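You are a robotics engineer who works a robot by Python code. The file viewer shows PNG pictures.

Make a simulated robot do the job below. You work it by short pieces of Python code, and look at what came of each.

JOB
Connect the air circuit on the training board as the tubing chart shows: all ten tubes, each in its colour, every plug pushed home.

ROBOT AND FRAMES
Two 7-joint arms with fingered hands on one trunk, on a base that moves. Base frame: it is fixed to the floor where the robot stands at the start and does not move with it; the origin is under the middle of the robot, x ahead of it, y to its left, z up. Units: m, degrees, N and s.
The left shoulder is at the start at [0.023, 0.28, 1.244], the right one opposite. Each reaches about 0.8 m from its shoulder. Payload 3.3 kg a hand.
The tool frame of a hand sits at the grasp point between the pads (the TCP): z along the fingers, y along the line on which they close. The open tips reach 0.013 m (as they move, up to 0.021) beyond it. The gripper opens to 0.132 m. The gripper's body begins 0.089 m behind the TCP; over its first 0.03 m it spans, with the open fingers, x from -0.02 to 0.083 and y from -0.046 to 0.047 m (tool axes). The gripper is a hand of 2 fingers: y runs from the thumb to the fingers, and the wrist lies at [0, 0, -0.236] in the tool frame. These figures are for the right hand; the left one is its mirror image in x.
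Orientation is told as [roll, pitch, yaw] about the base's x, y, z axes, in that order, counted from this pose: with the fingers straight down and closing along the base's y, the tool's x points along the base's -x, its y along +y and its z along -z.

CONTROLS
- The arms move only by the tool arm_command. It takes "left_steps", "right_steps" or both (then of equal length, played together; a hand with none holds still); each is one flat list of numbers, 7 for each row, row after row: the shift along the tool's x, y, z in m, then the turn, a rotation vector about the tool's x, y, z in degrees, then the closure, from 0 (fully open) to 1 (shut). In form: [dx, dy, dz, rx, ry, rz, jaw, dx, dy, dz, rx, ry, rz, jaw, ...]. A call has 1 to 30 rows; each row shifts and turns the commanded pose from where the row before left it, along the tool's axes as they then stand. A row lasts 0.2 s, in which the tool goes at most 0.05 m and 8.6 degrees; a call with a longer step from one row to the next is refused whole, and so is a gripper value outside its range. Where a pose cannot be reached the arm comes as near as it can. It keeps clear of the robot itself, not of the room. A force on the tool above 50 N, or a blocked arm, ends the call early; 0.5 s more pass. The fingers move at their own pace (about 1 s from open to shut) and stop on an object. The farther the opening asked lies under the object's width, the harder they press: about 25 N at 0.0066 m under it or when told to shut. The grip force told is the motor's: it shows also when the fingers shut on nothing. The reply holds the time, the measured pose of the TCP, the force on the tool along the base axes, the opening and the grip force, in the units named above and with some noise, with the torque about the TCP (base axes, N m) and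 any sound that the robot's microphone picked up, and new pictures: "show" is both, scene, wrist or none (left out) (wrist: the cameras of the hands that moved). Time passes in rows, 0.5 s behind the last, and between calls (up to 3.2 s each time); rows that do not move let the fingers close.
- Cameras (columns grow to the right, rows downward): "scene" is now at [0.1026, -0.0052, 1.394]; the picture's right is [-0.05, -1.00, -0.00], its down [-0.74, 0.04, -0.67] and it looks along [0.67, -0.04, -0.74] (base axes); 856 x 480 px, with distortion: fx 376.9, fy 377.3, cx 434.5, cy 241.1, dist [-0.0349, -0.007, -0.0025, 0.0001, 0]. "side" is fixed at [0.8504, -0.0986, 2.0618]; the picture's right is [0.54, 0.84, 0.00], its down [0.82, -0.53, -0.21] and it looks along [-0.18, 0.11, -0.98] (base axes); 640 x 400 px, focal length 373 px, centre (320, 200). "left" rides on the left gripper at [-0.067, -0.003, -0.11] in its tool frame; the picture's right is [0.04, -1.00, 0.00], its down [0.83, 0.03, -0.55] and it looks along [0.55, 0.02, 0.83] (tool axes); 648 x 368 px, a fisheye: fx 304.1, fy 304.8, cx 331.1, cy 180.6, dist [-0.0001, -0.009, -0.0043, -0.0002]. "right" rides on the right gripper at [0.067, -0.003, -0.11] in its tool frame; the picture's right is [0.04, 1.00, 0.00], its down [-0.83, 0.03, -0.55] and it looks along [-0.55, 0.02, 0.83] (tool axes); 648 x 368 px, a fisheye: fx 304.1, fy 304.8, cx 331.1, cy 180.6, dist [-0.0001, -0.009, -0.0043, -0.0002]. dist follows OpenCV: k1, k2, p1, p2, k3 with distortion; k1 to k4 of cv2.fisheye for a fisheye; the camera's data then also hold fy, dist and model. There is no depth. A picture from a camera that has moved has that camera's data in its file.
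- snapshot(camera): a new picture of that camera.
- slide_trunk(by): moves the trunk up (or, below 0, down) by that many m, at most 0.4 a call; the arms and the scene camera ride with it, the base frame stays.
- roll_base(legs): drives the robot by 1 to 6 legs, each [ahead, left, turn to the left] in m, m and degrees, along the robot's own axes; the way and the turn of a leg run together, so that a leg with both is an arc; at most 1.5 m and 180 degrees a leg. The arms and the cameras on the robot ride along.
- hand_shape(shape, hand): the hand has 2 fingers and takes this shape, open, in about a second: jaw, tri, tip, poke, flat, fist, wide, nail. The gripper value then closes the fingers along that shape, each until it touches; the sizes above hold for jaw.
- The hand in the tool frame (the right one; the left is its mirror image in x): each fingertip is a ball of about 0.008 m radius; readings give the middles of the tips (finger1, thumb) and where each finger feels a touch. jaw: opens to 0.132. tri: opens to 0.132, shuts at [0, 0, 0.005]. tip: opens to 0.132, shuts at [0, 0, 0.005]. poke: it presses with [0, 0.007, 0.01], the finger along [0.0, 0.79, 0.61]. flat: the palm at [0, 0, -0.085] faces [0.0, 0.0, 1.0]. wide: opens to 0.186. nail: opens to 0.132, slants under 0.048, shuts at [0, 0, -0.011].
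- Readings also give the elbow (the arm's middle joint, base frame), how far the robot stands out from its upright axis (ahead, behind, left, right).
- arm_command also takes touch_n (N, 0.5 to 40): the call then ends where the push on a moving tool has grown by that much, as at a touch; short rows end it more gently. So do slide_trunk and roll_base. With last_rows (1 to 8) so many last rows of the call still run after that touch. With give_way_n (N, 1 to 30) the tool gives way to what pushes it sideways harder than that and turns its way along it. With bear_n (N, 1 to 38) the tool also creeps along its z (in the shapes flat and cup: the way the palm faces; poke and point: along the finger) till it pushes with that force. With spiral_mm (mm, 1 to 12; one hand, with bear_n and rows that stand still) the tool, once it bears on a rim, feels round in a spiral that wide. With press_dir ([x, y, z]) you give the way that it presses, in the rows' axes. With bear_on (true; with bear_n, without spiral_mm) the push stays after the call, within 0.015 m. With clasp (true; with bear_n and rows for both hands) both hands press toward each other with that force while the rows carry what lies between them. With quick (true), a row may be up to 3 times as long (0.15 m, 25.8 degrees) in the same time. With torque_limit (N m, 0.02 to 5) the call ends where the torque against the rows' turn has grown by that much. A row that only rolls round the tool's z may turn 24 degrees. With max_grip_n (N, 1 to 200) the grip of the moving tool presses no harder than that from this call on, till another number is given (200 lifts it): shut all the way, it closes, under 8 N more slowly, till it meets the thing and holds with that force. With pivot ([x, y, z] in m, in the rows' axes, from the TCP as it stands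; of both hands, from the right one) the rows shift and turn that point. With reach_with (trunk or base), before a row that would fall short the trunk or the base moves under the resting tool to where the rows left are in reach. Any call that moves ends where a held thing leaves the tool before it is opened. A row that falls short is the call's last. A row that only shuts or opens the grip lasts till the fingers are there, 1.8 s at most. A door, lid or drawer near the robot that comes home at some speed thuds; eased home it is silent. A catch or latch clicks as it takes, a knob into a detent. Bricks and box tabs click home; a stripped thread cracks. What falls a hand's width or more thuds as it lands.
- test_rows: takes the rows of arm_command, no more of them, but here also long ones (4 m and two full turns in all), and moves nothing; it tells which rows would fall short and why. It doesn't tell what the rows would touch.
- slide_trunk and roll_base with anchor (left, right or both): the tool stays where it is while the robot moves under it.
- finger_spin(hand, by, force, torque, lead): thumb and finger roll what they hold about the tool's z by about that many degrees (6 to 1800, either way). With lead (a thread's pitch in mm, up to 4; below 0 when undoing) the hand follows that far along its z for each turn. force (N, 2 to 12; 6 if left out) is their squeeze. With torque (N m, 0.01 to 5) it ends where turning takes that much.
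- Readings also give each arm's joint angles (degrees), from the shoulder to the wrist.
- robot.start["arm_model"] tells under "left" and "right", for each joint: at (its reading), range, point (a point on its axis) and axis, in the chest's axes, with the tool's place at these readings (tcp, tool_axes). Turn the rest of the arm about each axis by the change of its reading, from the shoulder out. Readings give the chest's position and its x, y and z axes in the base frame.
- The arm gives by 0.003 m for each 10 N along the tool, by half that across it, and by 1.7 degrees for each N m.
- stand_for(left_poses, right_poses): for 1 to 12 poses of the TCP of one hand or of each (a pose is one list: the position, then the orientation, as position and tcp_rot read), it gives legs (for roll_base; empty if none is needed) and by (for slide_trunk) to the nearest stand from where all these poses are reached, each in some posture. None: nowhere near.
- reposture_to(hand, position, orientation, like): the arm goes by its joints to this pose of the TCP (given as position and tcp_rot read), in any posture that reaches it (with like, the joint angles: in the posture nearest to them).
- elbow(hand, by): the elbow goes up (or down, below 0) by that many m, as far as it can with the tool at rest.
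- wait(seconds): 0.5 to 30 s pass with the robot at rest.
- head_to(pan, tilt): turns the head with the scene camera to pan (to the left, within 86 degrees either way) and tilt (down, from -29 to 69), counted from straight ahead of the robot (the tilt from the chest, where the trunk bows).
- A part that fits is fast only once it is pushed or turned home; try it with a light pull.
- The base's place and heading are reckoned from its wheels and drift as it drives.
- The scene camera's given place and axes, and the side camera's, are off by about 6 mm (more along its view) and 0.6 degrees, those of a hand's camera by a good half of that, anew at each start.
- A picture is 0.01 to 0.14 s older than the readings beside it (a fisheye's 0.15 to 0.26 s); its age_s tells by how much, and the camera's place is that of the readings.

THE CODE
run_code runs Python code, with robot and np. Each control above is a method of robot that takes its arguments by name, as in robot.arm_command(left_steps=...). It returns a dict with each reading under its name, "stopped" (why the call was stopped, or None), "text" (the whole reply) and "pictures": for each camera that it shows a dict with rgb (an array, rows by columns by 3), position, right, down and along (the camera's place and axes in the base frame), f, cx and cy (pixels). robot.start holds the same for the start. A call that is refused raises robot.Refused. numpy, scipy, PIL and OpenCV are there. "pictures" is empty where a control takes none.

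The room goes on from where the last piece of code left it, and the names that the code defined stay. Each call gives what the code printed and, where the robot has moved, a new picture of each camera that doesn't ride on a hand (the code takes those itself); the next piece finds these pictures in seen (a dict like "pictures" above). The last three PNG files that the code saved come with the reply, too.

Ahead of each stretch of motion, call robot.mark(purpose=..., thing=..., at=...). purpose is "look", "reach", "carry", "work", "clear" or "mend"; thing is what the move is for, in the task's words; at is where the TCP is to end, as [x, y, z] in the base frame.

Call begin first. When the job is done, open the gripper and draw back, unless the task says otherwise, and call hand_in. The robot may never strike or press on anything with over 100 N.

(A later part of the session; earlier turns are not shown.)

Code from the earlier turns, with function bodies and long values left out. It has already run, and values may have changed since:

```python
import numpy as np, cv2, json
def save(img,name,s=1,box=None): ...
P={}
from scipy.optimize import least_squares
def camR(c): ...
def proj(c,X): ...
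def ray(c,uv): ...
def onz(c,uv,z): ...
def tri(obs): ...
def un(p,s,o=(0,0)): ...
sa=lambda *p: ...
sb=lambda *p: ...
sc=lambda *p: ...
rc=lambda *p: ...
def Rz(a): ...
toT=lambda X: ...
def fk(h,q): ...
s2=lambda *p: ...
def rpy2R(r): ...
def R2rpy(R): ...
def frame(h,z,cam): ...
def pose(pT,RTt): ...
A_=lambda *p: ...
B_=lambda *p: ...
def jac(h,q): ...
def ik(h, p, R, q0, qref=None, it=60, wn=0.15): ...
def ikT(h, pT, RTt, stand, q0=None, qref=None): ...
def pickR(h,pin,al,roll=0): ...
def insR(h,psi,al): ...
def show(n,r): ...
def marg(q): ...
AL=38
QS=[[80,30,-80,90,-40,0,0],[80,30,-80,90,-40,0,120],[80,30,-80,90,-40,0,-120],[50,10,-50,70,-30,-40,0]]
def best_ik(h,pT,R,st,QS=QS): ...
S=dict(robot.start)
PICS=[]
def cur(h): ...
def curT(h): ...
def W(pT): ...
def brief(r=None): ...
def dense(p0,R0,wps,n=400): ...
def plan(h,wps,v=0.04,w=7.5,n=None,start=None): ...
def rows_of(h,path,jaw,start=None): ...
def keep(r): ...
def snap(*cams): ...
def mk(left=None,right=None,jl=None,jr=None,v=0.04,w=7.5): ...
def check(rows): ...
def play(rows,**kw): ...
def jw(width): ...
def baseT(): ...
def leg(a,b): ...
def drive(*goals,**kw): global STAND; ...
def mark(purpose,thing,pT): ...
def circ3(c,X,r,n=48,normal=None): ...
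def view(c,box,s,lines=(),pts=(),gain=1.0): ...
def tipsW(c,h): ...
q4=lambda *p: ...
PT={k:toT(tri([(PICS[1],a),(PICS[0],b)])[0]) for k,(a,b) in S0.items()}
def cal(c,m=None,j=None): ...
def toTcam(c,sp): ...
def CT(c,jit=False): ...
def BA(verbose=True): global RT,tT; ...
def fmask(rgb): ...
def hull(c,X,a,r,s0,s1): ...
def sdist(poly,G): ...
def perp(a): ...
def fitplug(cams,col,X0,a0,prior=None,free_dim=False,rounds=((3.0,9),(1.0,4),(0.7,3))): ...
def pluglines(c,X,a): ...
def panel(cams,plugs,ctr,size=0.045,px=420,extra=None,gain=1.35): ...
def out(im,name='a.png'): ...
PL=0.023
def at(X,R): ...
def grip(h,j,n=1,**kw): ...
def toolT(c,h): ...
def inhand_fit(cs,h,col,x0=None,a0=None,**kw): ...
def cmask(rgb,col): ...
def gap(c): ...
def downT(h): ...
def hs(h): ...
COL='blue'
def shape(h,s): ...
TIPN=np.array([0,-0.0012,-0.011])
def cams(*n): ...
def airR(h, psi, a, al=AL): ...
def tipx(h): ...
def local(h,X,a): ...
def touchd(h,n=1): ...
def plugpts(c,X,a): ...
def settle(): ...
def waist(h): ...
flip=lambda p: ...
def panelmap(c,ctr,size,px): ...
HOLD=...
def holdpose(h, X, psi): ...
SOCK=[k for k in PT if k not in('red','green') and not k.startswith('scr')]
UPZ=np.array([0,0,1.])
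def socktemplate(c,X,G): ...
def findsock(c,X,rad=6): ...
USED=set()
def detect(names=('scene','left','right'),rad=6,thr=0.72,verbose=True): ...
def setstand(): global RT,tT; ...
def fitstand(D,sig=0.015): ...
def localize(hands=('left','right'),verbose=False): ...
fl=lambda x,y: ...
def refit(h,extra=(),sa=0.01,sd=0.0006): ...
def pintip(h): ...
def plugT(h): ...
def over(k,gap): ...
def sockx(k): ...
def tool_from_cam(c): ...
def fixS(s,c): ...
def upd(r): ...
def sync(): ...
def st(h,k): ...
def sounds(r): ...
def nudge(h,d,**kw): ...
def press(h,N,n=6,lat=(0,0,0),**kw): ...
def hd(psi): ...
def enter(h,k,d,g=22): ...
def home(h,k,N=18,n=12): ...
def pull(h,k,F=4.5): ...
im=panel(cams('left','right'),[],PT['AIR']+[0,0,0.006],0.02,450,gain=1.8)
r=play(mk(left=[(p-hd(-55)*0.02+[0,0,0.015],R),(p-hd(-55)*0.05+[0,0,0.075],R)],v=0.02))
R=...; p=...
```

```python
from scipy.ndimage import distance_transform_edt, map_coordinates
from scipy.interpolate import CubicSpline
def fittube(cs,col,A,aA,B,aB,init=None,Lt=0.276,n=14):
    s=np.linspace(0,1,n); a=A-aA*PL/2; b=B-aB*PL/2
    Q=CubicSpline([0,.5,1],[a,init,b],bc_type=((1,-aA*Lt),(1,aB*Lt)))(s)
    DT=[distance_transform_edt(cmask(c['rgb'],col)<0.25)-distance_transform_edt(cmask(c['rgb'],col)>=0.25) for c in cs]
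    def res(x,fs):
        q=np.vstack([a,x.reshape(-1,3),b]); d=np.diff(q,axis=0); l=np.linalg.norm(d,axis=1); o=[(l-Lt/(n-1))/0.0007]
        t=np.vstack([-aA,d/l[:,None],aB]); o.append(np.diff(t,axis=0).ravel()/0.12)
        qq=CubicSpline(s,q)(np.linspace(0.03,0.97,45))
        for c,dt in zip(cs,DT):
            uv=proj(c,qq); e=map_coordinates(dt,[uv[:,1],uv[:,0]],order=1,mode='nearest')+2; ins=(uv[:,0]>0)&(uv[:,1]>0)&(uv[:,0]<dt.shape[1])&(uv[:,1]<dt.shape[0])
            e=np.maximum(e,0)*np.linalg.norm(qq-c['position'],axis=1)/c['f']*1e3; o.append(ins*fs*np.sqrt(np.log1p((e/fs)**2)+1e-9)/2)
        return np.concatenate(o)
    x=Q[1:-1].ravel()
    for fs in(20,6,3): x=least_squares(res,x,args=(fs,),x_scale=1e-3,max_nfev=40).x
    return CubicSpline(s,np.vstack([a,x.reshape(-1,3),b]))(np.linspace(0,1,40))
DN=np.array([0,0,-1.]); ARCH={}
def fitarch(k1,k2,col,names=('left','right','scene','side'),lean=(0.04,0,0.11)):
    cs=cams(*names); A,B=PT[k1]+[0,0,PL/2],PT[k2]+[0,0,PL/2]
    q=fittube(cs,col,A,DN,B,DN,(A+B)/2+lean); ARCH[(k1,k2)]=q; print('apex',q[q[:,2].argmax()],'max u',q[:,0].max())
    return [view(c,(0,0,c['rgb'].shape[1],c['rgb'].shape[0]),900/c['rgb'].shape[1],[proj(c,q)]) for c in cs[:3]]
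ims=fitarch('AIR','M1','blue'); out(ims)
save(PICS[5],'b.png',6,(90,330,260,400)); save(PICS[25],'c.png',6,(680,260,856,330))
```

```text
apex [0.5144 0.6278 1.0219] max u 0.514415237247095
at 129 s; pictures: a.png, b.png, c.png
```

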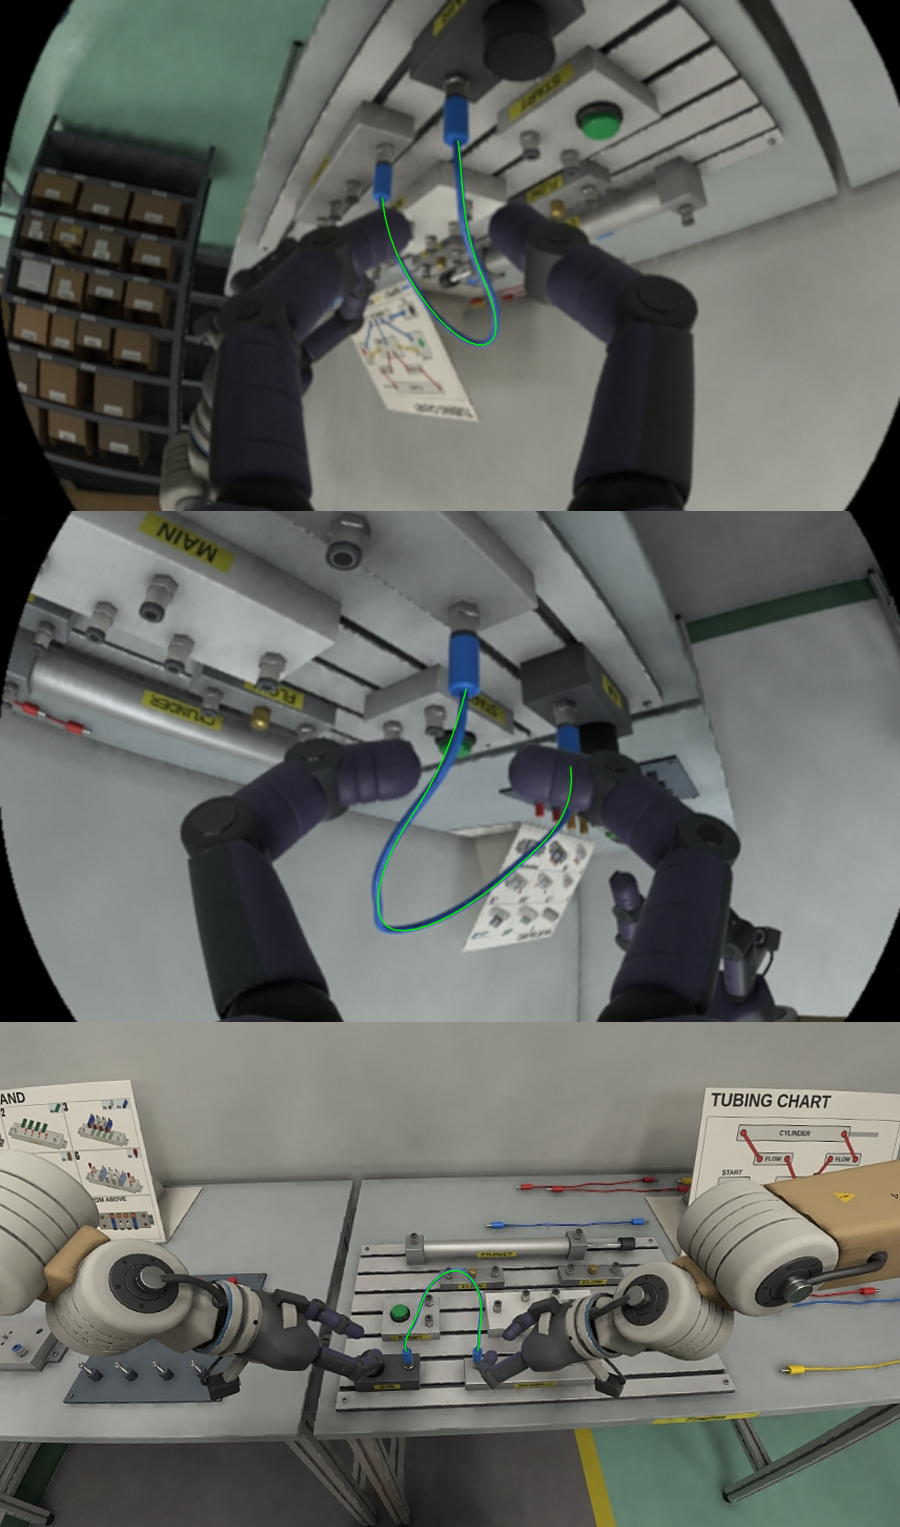

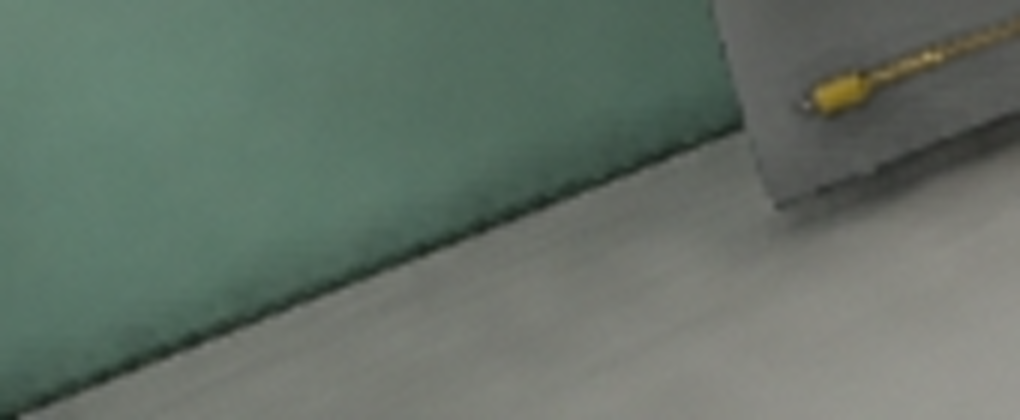

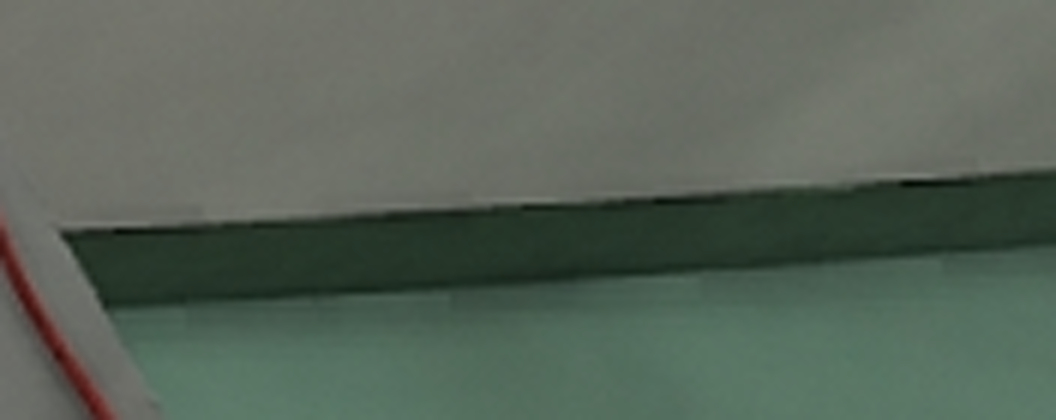

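```python
c5=CT(PICS[5]); c25=CT(PICS[25])
for p in [(740,133),(300,305)]: print('side top',onz(c5,un(p,6,(90,330)),0.1))
for p in [(110,308),(1000,247)]: print('scene bottom',onz(c25,un(p,6,(680,260)),0.0))
for p in [(70,232),(1000,173)]: print('scene top',onz(c25,un(p,6,(680,260)),0.1))
print('corner',onz(c5,un((777,208),6,(90,330)),0.851))
cs=cams('side','scene')
FAR={}
for k,col,X0,a0 in [('B4l','blue',(0.7925,0.525),1),('B4r','blue',(0.79,0.224),-1),('R2l','red',(0.912,0.373),1),('R3l','red',(0.922,0.444),1),('R3r','red',(0.942,0.142),-1),('R2r','red',(0.904,0.073),-1),('Y2l','yellow',(0.934,0.053),1)]:
    X,a=fitplug(cs if k[-1]=='l' and k!='Y2l' else cs[:1],col,(*X0,0.857),(0,a0,0),prior=lambda X,a:[a[2]/0.01,(X[2]-0.857)/0.0001]); FAR[k]=(X,a); print(k,X,a)
out(view(CT(P['side']),(280,225,450,335),8,[l for X,a in FAR.values() for l in pluglines(CT(P['side']),X,a)],gain=1.3))
out(view(CT(P['scene']),(440,130,720,215),5,[l for X,a in FAR.values() for l in pluglines(CT(P['scene']),X,a)],gain=1.3),'b.png')
```

```text
side top [ 0.9877 -0.5393  0.1   ]
side top [ 0.9849 -0.9138  0.1   ]
scene bottom [ 0.9735 -1.0317  0.    ]
scene bottom [ 0.973  -1.7898  0.    ]
scene top [ 0.9779 -0.9483  0.1   ]
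scene top [ 0.9778 -1.7009  0.1   ]
corner [ 0.9759 -0.2941  0.851 ]
B4l [0.7914 0.5241 0.857 ] [0.0185 0.9998 0.0001]
B4r [0.7908 0.2256 0.857 ] [-0.0399 -0.9992 -0.    ]
R2l [0.9118 0.3731 0.857 ] [0.0246 0.9997 0.0003]
R3l [0.9225 0.4402 0.857 ] [-0.0574  0.9984  0.    ]
R3r [0.9414 0.1478 0.857 ] [-0.0009 -1.     -0.    ]
R2r [0.9036 0.0764 0.857 ] [-0.1155 -0.9933 -0.    ]
Y2l [0.9338 0.0525 0.857 ] [ 0.0385  0.9993 -0.    ]
at 129 s; pictures: a.png, b.png
```

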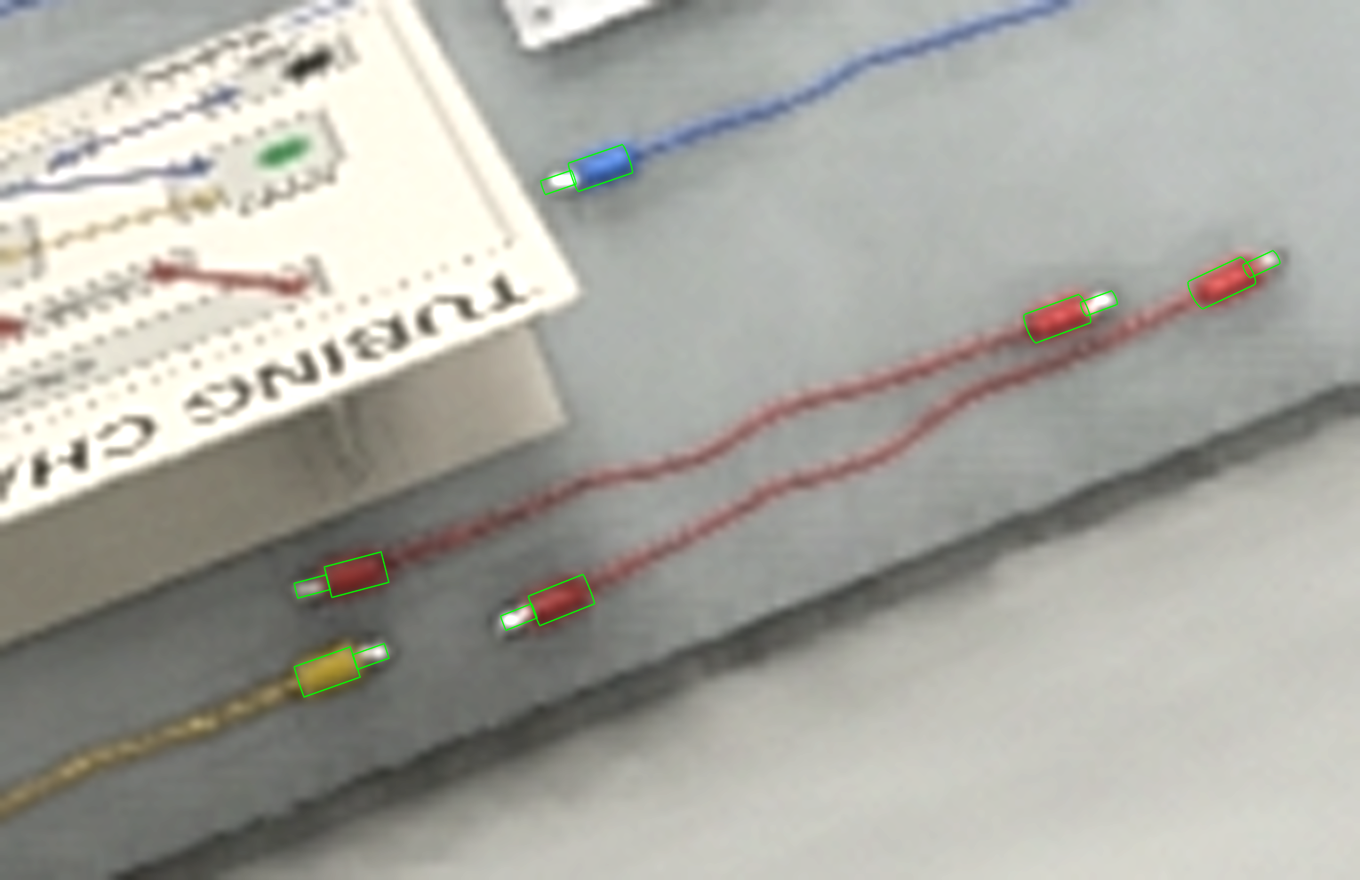

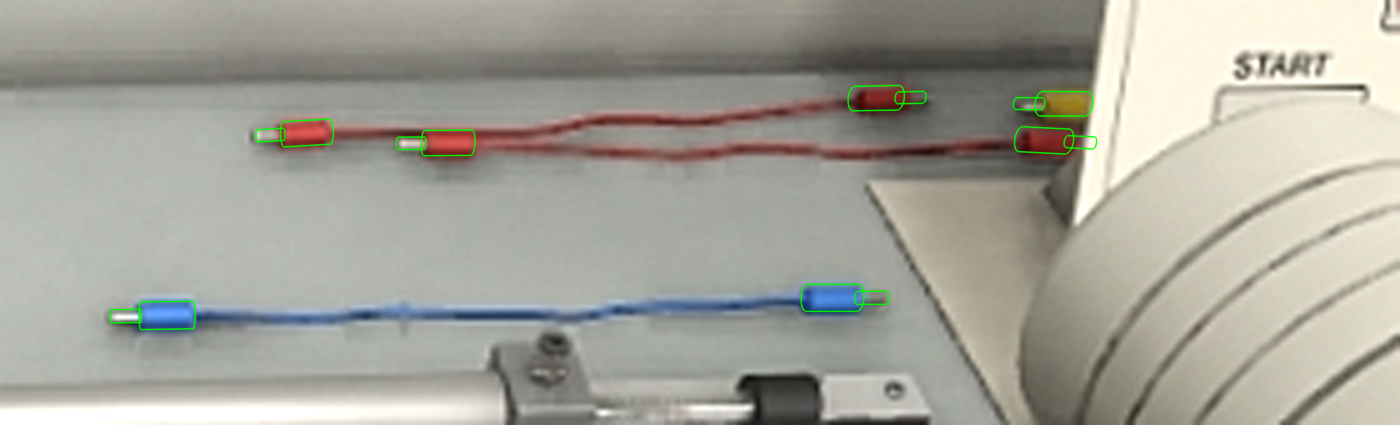

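```python
from scipy.spatial import cKDTree
def seg(a,b,r,n=None):
    a,b=np.array(a,float),np.array(b,float); n=n or max(2,int(np.linalg.norm(b-a)/(0.5*r))+1); return np.c_[np.linspace(a,b,n),np.full(n,r)]
def handsph(h,shp,w=0.012):
    e=(w-0.012)/2; L=[]
    F={'jaw':[[(0.0115,0.004),(0.028,-0.015),(0.042,-0.044),(0.027,-0.089)],[(-0.0115,0.004),(-0.024,-0.019),(-0.045,-0.045),(-0.029,-0.088)]],
       'nail':[[(0.0115,-0.012),(0.031,-0.022),(0.049,-0.049),(0.027,-0.091)],[(-0.012,-0.012),(-0.033,-0.023),(-0.054,-0.049),(-0.029,-0.091)]]}[shp]
    for f in F:
        s=np.sign(f[0][0]); q=[(0,y+s*e*k,z) for (y,z),k in zip(f,(1,0.9,0.65,0))]
        L+=[seg(q[0],q[1],0.009),seg(q[1],q[2],0.011),seg(q[2],q[3],0.012)]
    L+=[seg((0,-0.018,-0.115),(0,0.018,-0.115),0.033),seg((0,0,-0.14),(0,0,-0.19),0.04),seg((0.03,0,-0.125),(0.072,0,-0.118),0.012),seg((0.072,-0.006,-0.118),(0.072,0.006,-0.118),0.02),seg((-0.042,0,-0.1),(-0.036,0,-0.14),0.012)]
    H=np.vstack(L)
    if h=='left': H[:,0]*=-1
    return H
def handW(h,shp,p,R,w=0.012):
    H=handsph(h,shp,w); return np.c_[p+H[:,:3]@R.T,H[:,3]]
def armW(pts): return np.vstack([seg(pts[1],pts[3],0.058),[[*pts[3],0.075]],seg(pts[3],pts[4],0.048),[[*pts[4],0.066]],[[*pts[5],0.062]]])
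def boxpts(u0,u1,v0,v1,z,d=0.005):
    U,V=np.meshgrid(np.arange(u0,u1+1e-4,d),np.arange(v0,v1+1e-4,d)); return np.c_[U.ravel(),V.ravel(),np.full(U.size,z)]
def cylpts(c,r,z0,z1):
    t=np.linspace(0,2*np.pi,16,endpoint=False); return np.array([[c[0]+r*np.cos(a),c[1]+r*np.sin(a),z] for a in t for z in np.arange(z1,z0-1e-4,-0.004)]+[[c[0],c[1],z1]])
CHART=np.vstack([np.array([[0.687+0.153*t,v,0.852+0.27*t] for t in np.linspace(0,1,50) for v in np.linspace(-0.248,0.177,60)])]+[seg((0.868,v,0.853),(0.785,v,1.02),0.004)[:,:3] for v in(0.082,-0.152)])
FIXED=np.vstack([boxpts(0.406,0.737,0.214,0.80,0.863,0.008),boxpts(0.435,0.471,0.41,0.62,0.884),boxpts(0.435,0.471,0.675,0.77,0.892),boxpts(0.517,0.583,0.39,0.578,0.888),boxpts(0.517,0.583,0.645,0.735,0.884),boxpts(0.517,0.583,0.232,0.322,0.884),boxpts(0.617,0.648,0.32,0.435,0.88),boxpts(0.617,0.648,0.532,0.647,0.88),boxpts(0.681,0.717,0.26,0.708,0.901),
  cylpts((0.4525,0.743),0.017,0.89,0.917),cylpts(PT['green'],0.013,0.885,0.897),cylpts(PT['red'],0.013,0.885,0.897),cylpts((0.632,0.59),0.006,0.88,0.893),cylpts((0.632,0.377),0.006,0.88,0.893)])
TCH,TFX=cKDTree(CHART),cKDTree(FIXED)
def guessarch(k1,k2,lean=0.05):
    a,b=PT[k1]+[0,0,PL],PT[k2]+[0,0,PL]; d=(b-a)[:2]; nrm=np.array([d[1],-d[0]])/np.linalg.norm(d); nrm*=np.sign(nrm[0]+1e-9)
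    hgt=0.108 if np.linalg.norm(d)<0.11 else 0.09; m=(a+b)/2+[nrm[0]*lean,nrm[1]*lean,hgt*0.9]
    return CubicSpline([0,.5,1],[a,m,b],bc_type=((1,[0,0,0.3]),(1,[0,0,-0.3])))(np.linspace(0,1,40))
def clr(Sp,tree): return (tree.query(Sp[:,:3])[0]-Sp[:,3]).min()
def clearances(Sp,used=None,arches=None,skip=()):
    used=USED if used is None else used; arches=list(ARCH.values()) if arches is None else arches
    pl=[cylpts(PT[k],0.006,PT[k][2]-0.015,PT[k][2]+(PL+0.004 if k in used else 0)) for k in SOCK if k not in skip]
    return dict(wall=(0.985-Sp[:,0]-Sp[:,3]).min(),chart=clr(Sp,TCH),board=clr(Sp,TFX),plugs=clr(Sp,cKDTree(np.vstack(pl))),tubes=clr(Sp,cKDTree(np.vstack(arches)))-0.002 if arches else 1)
def fmt(d): return ' '.join('%s %.0f'%(k,1e3*v) for k,v in d.items())
def leanR(h,yaw,tilt,camside):
    # tool z leans by tilt toward heading yaw; camera on the upper (+1) or lower (-1) side
    z=hd(yaw)*np.sin(np.radians(tilt))+DN*np.cos(np.radians(tilt)); return frame(h,z,hd(yaw)*camside*np.cos(np.radians(tilt))+UPZ*camside*np.sin(np.radians(tilt)))
A2=[ARCH[('AIR','M1')],guessarch('CL','FLo'),guessarch('FLi','MArl')]; U2={'AIR','M1','CL','FLo','FLi','MArl'}
for nm,yaw,tilt in[('R3l',-65,50),('R2l',-70,50),('Y2l',-65,55),('Y2l',-70,58)]:
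  for stn in[(0.23,0.40,-40,1.2),(0.23,0.30,-50,1.2),(0.23,0.22,-55,1.2),(0.23,0.22,-55,1.27)]:
    R=leanR('left',yaw,tilt,1); p=FAR[nm][0]+[0,0,0.003]-R@TIPN
    r=best_ik('left',p,R,stn,QS[:3]); show('%s %s'%(nm,stn),r)
    print('     hand',fmt(clearances(handW('left','nail',p,R,0.024))),'| arm',fmt(clearances(armW(r[3]),U2,A2)))
```

```text
R3l (0.23, 0.4, -40, 1.2) [ 21.  54.  -5.  72. -56.  -4. 132.] err 0.000 0.0 elb [0.64 0.72 1.05] wr [0.85 0.6  1.  ]
     hand wall 14 chart 285 board 115 plugs 151 tubes 317 | arm wall 72 chart 364 board 77 plugs 42 tubes 4
R3l (0.23, 0.3, -50, 1.2) [ -42.  102.  -37.   79.   44.   19. -169.] err 0.000 0.0 elb [0.71 0.61 1.22] wr [0.85 0.6  1.  ]
     hand wall 14 chart 285 board 115 plugs 151 tubes 317 | arm wall 72 chart 363 board 104 plugs 86 tubes 35
R3l (0.23, 0.22, -55, 1.2) [ 125.  121. -124.   63.  -56.   32.  119.] err 0.000 0.0 elb [0.63 0.59 1.11] wr [0.85 0.6  1.  ]
     hand wall 14 chart 285 board 115 plugs 151 tubes 317 | arm wall 72 chart 339 board 108 plugs 118 tubes 22
R3l (0.23, 0.22, -55, 1.27) [ -11.   70.  -82.   26.   70.   32. -146.] err 0.000 0.0 elb [0.68 0.53 1.15] wr [0.85 0.6  1.  ]
     hand wall 14 chart 285 board 115 plugs 151 tubes 317 | arm wall 72 chart 313 board 84 plugs 68 tubes 23
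R2l (0.23, 0.4, -40, 1.2) [ 31.  47. -12.  68. -58.  -8. 129.] err 0.000 0.0 elb [0.66 0.68 1.04] wr [0.85 0.54 1.  ]
     hand wall 20 chart 227 board 105 plugs 133 tubes 331 | arm wall 69 chart 303 board 66 plugs 27 tubes -25
R2l (0.23, 0.3, -50, 1.2) [ 38.  93. -83.  87.   5.  21. 168.] err 0.000 0.0 elb [0.69 0.64 1.19] wr [0.85 0.54 1.  ]
     hand wall 20 chart 227 board 105 plugs 133 tubes 331 | arm wall 69 chart 303 board 111 plugs 126 tubes 54
R2l (0.23, 0.22, -55, 1.2) [ 123.  120. -130.   76.  -46.   28.  130.] err 0.000 0.0 elb [0.63 0.59 1.12] wr [0.85 0.54 1.  ]
     hand wall 20 chart 227 board 105 plugs 133 tubes 331 | arm wall 69 chart 303 board 111 plugs 122 tubes 33
R2l (0.23, 0.22, -55, 1.27) [  16.   83. -103.   58.   54.   26. -168.] err 0.000 0.0 elb [0.71 0.52 1.21] wr [0.85 0.54 1.  ]
     hand wall 20 chart 227 board 105 plugs 133 tubes 331 | arm wall 69 chart 300 board 101 plugs 114 tubes 49
Y2l (0.23, 0.4, -40, 1.2) [  78.    7. -130.   25.   -0.   10. -151.] err 0.050 2.0 elb [0.65 0.43 1.12] wr [0.82 0.25 1.  ]
     hand wall 3 chart 12 board 133 plugs 226 tubes 515 | arm wall 107 chart 20 board 82 plugs 100 tubes 37
Y2l (0.23, 0.3, -50, 1.2) [ 39.  22.   5.  54. -42. -31. 107.] err 0.000 0.0 elb [0.67 0.39 1.01] wr [0.86 0.22 0.99]
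     hand wall 3 chart 12 board 133 plugs 226 tubes 515 | arm wall 66 chart 29 board 31 plugs 18 tubes 23
Y2l (0.23, 0.22, -55, 1.2) [ 18.  35.  16.  75. -52. -26. 123.] err 0.000 0.0 elb [0.67 0.39 0.99] wr [0.86 0.22 0.99]
     hand wall 3 chart 12 board 133 plugs 226 tubes 515 | arm wall 66 chart 29 board 10 plugs -3 tubes 38
Y2l (0.23, 0.22, -55, 1.27) [ 18.  33.   9.  62. -42. -16. 113.] err 0.000 0.0 elb [0.66 0.38 1.05] wr [0.86 0.22 0.99]
     hand wall 3 chart 12 board 133 plugs 226 tubes 515 | arm wall 66 chart 29 board 74 plugs 60 tubes 40
Y2l (0.23, 0.4, -40, 1.2) [  72.    3. -118.    9.    0.   22. -165.] err 0.051 2.1 elb [0.63 0.42 1.09] wr [0.83 0.26 1.  ]
     hand wall -1 chart 9 board 136 plugs 225 tubes 516 | arm wall 97 chart 35 board 73 plugs 88 tubes 20
Y2l (0.23, 0.3, -50, 1.2) [ 42.  27.  -2.  47. -44. -19. 108.] err 0.000 0.0 elb [0.68 0.4  1.02] wr [0.87 0.23 0.98]
     hand wall -1 chart 9 board 136 plugs 225 tubes 516 | arm wall 53 chart 49 board 45 plugs 29 tubes 22
Y2l (0.23, 0.22, -55, 1.2) [ 18.  40.  10.  71. -51. -14. 123.] err 0.000 0.0 elb [0.68 0.4  1.  ] wr [0.87 0.23 0.98]
     hand wall -1 chart 9 board 136 plugs 225 tubes 516 | arm wall 53 chart 49 board 24 plugs 8 tubes 29
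Y2l (0.23, 0.22, -55, 1.27) [ 20.  38.   3.  55. -42.  -4. 112.] err 0.000 0.0 elb [0.68 0.38 1.06] wr [0.87 0.23 0.98]
     hand wall -1 chart 9 board 136 plugs 225 tubes 516 | arm wall 53 chart 49 board 87 plugs 71 tubes 47
at 129 s; pictures: none, as the robot has not moved
```

```python
import inspect
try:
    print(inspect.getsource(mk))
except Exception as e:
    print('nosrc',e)
import dis
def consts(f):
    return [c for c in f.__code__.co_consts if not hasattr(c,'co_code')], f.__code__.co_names
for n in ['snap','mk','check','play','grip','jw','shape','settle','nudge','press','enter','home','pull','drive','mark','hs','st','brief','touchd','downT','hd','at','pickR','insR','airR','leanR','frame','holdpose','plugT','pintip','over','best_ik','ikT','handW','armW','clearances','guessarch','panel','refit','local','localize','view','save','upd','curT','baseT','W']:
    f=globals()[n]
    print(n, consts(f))
print(HOLD, TIPN, AL, COL)
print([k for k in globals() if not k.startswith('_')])
```

```text
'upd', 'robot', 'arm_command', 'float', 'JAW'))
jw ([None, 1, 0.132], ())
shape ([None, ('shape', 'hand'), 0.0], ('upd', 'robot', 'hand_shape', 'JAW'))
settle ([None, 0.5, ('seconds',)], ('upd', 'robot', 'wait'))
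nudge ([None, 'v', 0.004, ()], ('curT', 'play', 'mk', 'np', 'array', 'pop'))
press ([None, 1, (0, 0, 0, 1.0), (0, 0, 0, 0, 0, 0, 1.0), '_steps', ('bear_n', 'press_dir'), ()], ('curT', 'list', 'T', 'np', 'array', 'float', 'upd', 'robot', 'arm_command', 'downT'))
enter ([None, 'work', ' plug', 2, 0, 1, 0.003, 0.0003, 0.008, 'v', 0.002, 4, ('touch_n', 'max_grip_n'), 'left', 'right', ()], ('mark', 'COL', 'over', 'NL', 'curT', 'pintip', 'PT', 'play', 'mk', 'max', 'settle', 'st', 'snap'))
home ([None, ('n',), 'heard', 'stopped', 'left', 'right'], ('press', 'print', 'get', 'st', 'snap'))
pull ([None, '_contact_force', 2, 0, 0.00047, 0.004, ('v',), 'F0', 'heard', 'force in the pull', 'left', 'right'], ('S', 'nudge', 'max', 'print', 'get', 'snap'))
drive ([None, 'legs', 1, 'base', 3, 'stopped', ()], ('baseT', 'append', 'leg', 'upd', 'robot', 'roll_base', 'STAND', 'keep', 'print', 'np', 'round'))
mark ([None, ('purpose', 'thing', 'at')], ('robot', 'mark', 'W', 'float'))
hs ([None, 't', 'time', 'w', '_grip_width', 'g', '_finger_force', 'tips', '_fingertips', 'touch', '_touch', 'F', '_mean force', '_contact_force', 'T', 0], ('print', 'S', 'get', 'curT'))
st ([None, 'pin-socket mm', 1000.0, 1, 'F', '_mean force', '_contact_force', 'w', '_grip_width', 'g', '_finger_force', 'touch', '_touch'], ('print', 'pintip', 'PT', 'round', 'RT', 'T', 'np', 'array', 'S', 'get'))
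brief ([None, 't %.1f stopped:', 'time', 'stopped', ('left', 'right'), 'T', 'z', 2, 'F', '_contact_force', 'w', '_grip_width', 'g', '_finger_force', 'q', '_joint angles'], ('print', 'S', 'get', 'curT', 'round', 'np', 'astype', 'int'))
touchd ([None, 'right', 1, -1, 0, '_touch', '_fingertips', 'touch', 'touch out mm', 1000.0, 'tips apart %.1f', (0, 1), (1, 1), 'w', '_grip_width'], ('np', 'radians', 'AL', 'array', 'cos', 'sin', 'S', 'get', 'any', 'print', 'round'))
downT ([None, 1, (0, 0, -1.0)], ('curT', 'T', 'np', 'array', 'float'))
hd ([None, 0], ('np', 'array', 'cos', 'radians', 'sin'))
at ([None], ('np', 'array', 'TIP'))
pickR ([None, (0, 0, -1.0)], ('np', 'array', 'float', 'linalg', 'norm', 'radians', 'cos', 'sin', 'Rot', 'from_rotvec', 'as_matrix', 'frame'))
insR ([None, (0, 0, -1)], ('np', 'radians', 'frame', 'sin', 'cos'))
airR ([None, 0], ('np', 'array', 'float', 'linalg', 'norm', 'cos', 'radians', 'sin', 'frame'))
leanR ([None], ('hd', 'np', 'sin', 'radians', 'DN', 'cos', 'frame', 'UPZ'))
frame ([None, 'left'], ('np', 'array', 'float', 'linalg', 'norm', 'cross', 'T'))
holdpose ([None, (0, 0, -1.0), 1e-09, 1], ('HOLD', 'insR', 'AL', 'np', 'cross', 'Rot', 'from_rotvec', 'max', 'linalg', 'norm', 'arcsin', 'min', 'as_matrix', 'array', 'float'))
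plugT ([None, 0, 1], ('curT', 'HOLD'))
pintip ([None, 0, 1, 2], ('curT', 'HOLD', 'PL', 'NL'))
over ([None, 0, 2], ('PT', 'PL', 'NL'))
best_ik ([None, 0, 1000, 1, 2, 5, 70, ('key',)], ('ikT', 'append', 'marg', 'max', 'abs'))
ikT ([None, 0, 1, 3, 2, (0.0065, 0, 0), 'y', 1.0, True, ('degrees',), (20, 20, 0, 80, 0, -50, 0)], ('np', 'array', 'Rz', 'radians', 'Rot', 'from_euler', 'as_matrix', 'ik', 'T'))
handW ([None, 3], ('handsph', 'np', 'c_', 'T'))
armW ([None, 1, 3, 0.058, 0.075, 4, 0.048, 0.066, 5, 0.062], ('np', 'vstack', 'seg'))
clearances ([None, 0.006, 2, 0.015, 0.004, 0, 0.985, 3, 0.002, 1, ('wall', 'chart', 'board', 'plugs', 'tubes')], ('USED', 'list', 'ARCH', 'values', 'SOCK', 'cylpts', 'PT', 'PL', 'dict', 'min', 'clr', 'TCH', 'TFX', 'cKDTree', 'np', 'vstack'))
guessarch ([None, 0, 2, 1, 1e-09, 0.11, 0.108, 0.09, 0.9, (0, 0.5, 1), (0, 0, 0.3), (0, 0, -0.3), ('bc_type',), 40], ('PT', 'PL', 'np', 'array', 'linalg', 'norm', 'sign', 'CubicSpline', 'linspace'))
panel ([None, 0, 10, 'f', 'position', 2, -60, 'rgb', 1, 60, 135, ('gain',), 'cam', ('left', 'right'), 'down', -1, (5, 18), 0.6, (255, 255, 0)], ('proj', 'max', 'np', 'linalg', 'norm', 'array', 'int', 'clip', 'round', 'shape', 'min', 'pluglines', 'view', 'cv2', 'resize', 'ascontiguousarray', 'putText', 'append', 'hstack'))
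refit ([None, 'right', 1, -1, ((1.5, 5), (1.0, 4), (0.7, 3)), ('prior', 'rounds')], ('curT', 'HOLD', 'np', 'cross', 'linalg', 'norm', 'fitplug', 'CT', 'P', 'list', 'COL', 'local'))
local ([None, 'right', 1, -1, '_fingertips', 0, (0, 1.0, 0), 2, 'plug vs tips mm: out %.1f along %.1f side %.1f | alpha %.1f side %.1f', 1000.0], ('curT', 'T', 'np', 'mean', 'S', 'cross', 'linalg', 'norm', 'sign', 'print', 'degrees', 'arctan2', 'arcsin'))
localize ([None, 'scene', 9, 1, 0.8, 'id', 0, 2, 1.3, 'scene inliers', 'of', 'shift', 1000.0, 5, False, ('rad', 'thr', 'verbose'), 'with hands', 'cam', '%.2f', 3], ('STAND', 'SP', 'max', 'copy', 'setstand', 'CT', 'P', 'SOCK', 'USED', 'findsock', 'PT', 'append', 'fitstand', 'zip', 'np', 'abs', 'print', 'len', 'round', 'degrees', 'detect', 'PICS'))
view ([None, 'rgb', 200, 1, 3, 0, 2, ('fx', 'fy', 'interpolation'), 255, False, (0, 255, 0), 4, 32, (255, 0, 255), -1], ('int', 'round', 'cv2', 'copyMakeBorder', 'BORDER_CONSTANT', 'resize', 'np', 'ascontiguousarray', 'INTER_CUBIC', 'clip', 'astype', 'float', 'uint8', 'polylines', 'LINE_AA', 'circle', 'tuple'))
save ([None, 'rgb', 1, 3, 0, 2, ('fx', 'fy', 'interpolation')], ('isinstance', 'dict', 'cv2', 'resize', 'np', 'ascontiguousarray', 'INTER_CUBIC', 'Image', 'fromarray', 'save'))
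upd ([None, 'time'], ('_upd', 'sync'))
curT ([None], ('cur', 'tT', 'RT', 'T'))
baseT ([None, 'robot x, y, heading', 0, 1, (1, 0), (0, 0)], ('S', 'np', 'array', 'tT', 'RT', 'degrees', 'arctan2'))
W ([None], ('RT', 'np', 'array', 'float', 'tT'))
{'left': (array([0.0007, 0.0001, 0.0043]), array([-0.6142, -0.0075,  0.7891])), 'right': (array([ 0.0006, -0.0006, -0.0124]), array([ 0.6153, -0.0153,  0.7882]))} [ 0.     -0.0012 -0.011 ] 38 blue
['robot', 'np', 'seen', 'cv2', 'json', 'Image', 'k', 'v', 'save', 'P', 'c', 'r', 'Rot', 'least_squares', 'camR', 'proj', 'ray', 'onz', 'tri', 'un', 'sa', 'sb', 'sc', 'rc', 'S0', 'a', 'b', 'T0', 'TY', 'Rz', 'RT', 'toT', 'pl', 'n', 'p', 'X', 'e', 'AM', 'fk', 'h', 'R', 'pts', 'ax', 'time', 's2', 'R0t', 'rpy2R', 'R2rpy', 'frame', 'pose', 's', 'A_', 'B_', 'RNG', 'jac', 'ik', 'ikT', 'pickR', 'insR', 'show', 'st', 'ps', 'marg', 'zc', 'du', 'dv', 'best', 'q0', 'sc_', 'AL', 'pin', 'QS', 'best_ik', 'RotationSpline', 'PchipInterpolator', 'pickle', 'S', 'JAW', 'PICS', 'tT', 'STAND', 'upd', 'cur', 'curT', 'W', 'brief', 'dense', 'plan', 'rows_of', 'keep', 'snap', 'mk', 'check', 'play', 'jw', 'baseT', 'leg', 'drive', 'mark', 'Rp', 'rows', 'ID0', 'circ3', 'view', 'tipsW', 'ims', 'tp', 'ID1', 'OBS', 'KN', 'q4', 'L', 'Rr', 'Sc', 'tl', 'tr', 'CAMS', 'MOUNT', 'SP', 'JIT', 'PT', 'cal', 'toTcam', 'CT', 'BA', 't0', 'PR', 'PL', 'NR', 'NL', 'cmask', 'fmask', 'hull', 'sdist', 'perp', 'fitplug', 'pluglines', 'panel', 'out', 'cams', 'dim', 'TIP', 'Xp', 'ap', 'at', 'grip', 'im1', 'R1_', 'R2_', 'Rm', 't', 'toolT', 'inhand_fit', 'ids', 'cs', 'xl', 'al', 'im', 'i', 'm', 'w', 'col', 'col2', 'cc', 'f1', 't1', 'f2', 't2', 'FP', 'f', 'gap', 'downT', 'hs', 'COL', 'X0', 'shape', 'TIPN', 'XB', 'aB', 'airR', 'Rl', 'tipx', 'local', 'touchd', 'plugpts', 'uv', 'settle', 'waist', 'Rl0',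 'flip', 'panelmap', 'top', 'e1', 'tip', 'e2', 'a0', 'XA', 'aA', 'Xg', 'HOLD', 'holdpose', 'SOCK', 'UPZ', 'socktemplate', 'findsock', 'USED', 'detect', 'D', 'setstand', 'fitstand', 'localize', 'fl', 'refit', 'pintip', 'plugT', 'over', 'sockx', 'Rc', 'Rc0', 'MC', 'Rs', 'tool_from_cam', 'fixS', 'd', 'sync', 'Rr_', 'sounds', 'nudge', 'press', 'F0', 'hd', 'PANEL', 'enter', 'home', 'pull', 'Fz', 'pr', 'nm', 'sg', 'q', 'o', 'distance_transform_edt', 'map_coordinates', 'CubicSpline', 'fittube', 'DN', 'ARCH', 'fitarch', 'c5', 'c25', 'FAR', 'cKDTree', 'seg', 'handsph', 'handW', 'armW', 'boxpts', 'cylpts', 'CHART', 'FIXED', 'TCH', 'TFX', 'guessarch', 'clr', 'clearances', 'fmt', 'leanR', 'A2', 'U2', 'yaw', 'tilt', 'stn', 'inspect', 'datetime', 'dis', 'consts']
at 129 s; pictures: none, as the robot has not moved
```

```python
snap('scene','side','left','right')
from PIL import Image
save(P['scene']['rgb'],'scene.png',s=2)
save(P['side']['rgb'],'side.png',s=2)
```

```text
at 129 s; pictures: scene.png, side.png
```

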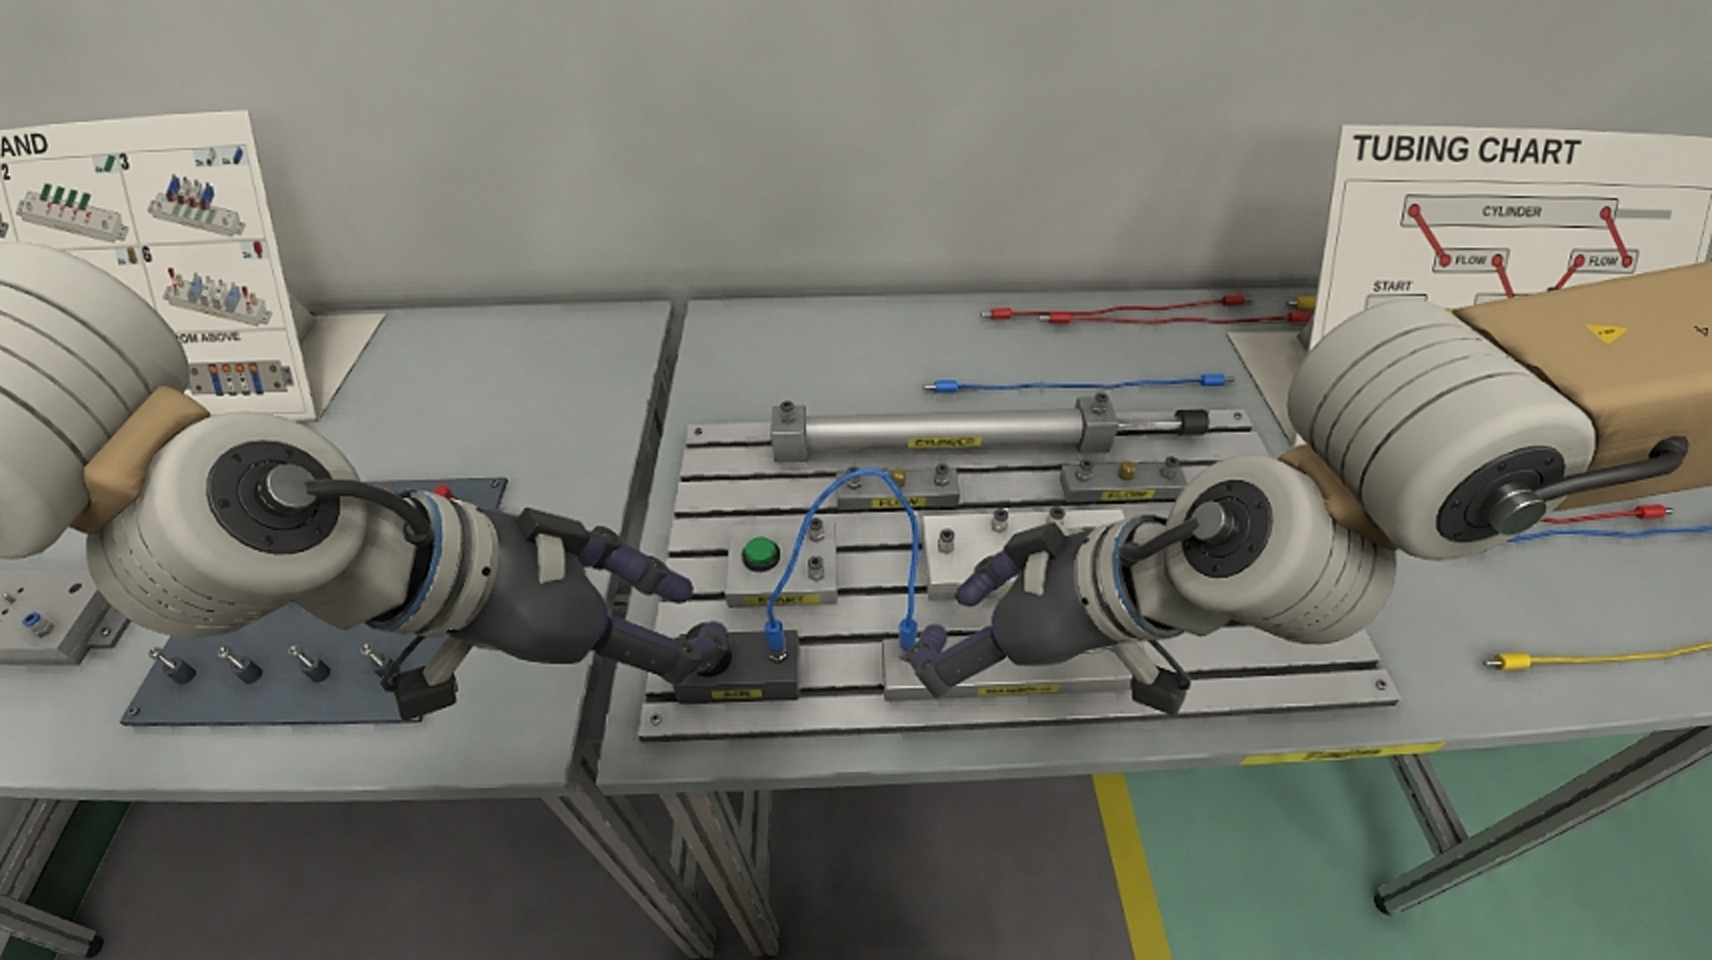

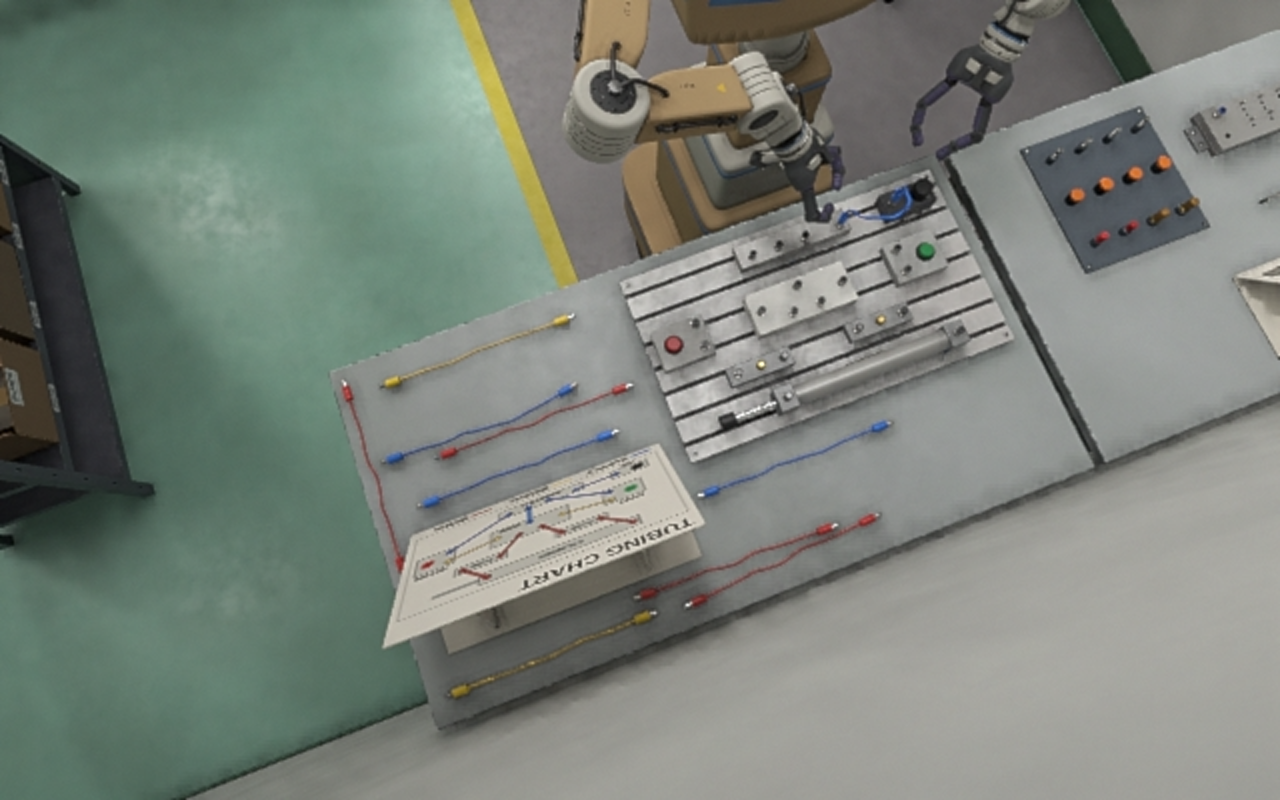

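```python
save(P['right']['rgb'],'r.png',s=2)
save(P['left']['rgb'],'l.png',s=2)
print(S['right_fingertips'],S['left_fingertips'],S['right_grip_width'])
print(len(PICS))
for i,p in enumerate(PICS):
    if i%1==0: print(i, p.get('cam'), p.get('t'), end=' | ')
print(PICS[0].keys())
```

```text
[[0.0002, 0.0198, -0.0112], [-0.0001, -0.0207, -0.0107]] [[0.0005, 0.0209, 0.005], [0.0001, -0.0203, 0.0056]] 0.0237
167
0 scene None | 1 side None | 2 left None | 3 right None | 4 scene None | 5 side None | 6 left None | 7 right None | 8 scene None | 9 side None | 10 left None | 11 right None | 12 left None | 13 right None | 14 left None | 15 right None | 16 left None | 17 right None | 18 scene None | 19 left None | 20 right None | 21 scene None | 22 side None | 23 left None | 24 right None | 25 scene None | 26 side None | 27 left None | 28 right None | 29 scene None | 30 right None | 31 left None | 32 right None | 33 left None | 34 right None | 35 left None | 36 right None | 37 left None | 38 left None | 39 right None | 40 scene None | 41 side None | 42 left None | 43 right None | 44 scene None | 45 side None | 46 left None | 47 right None | 48 scene None | 49 right None | 50 left None | 51 right None | 52 left None | 53 right None | 54 left None | 55 scene None | 56 right None | 57 left None | 58 scene None | 59 side None | 60 right None | 61 left None | 62 scene None | 63 side None | 64 left None | 65 scene None | 66 side None | 67 right None | 68 left None | 69 scene None | 70 side None | 71 right None | 72 left None | 73 scene None | 74 side None | 75 right None | 76 left None | 77 scene None | 78 right None | 79 left None | 80 right None | 81 scene None | 82 left None | 83 right None | 84 scene None | 85 left None | 86 right None | 87 scene None | 88 side None | 89 left None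 | 90 right None | 91 scene None | 92 side None | 93 left None | 94 right None | 95 scene None | 96 side None | 97 right None | 98 scene None | 99 side None | 100 right None | 101 scene None | 102 side None | 103 right None | 104 scene None | 105 side None | 106 scene None | 107 left None | 108 right None | 109 scene None | 110 side None | 111 left None | 112 right None | 113 scene None | 114 left None | 115 right None | 116 scene None | 117 left None | 118 right None | 119 scene None | 120 left None | 121 right None | 122 scene None | 123 left None | 124 right None | 125 scene None | 126 left None | 127 right None | 128 left None | 129 right None | 130 left None | 131 right None | 132 left None | 133 right None | 134 scene None | 135 left None | 136 right None | 137 left None | 138 right None | 139 left None | 140 right None | 141 left None | 142 right None | 143 left None | 144 right None | 145 left None | 146 right None | 147 left None | 148 right None | 149 left None | 150 right None | 151 left None | 152 right None | 153 left None | 154 right None | 155 left None | 156 right None | 157 left None | 158 right None | 159 left None | 160 right None | 161 scene None | 162 side None | 163 scene None | 164 side None | 165 left None | 166 right None | dict_keys(['position', 'right', 'down', 'along', 'f', 'cx', 'cy', 'fy', 'dist', 'model', 'age_s', 'rgb', 'cam', 'stand', 'S', 'id'])
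at 129 s; pictures: r.png, l.png
```

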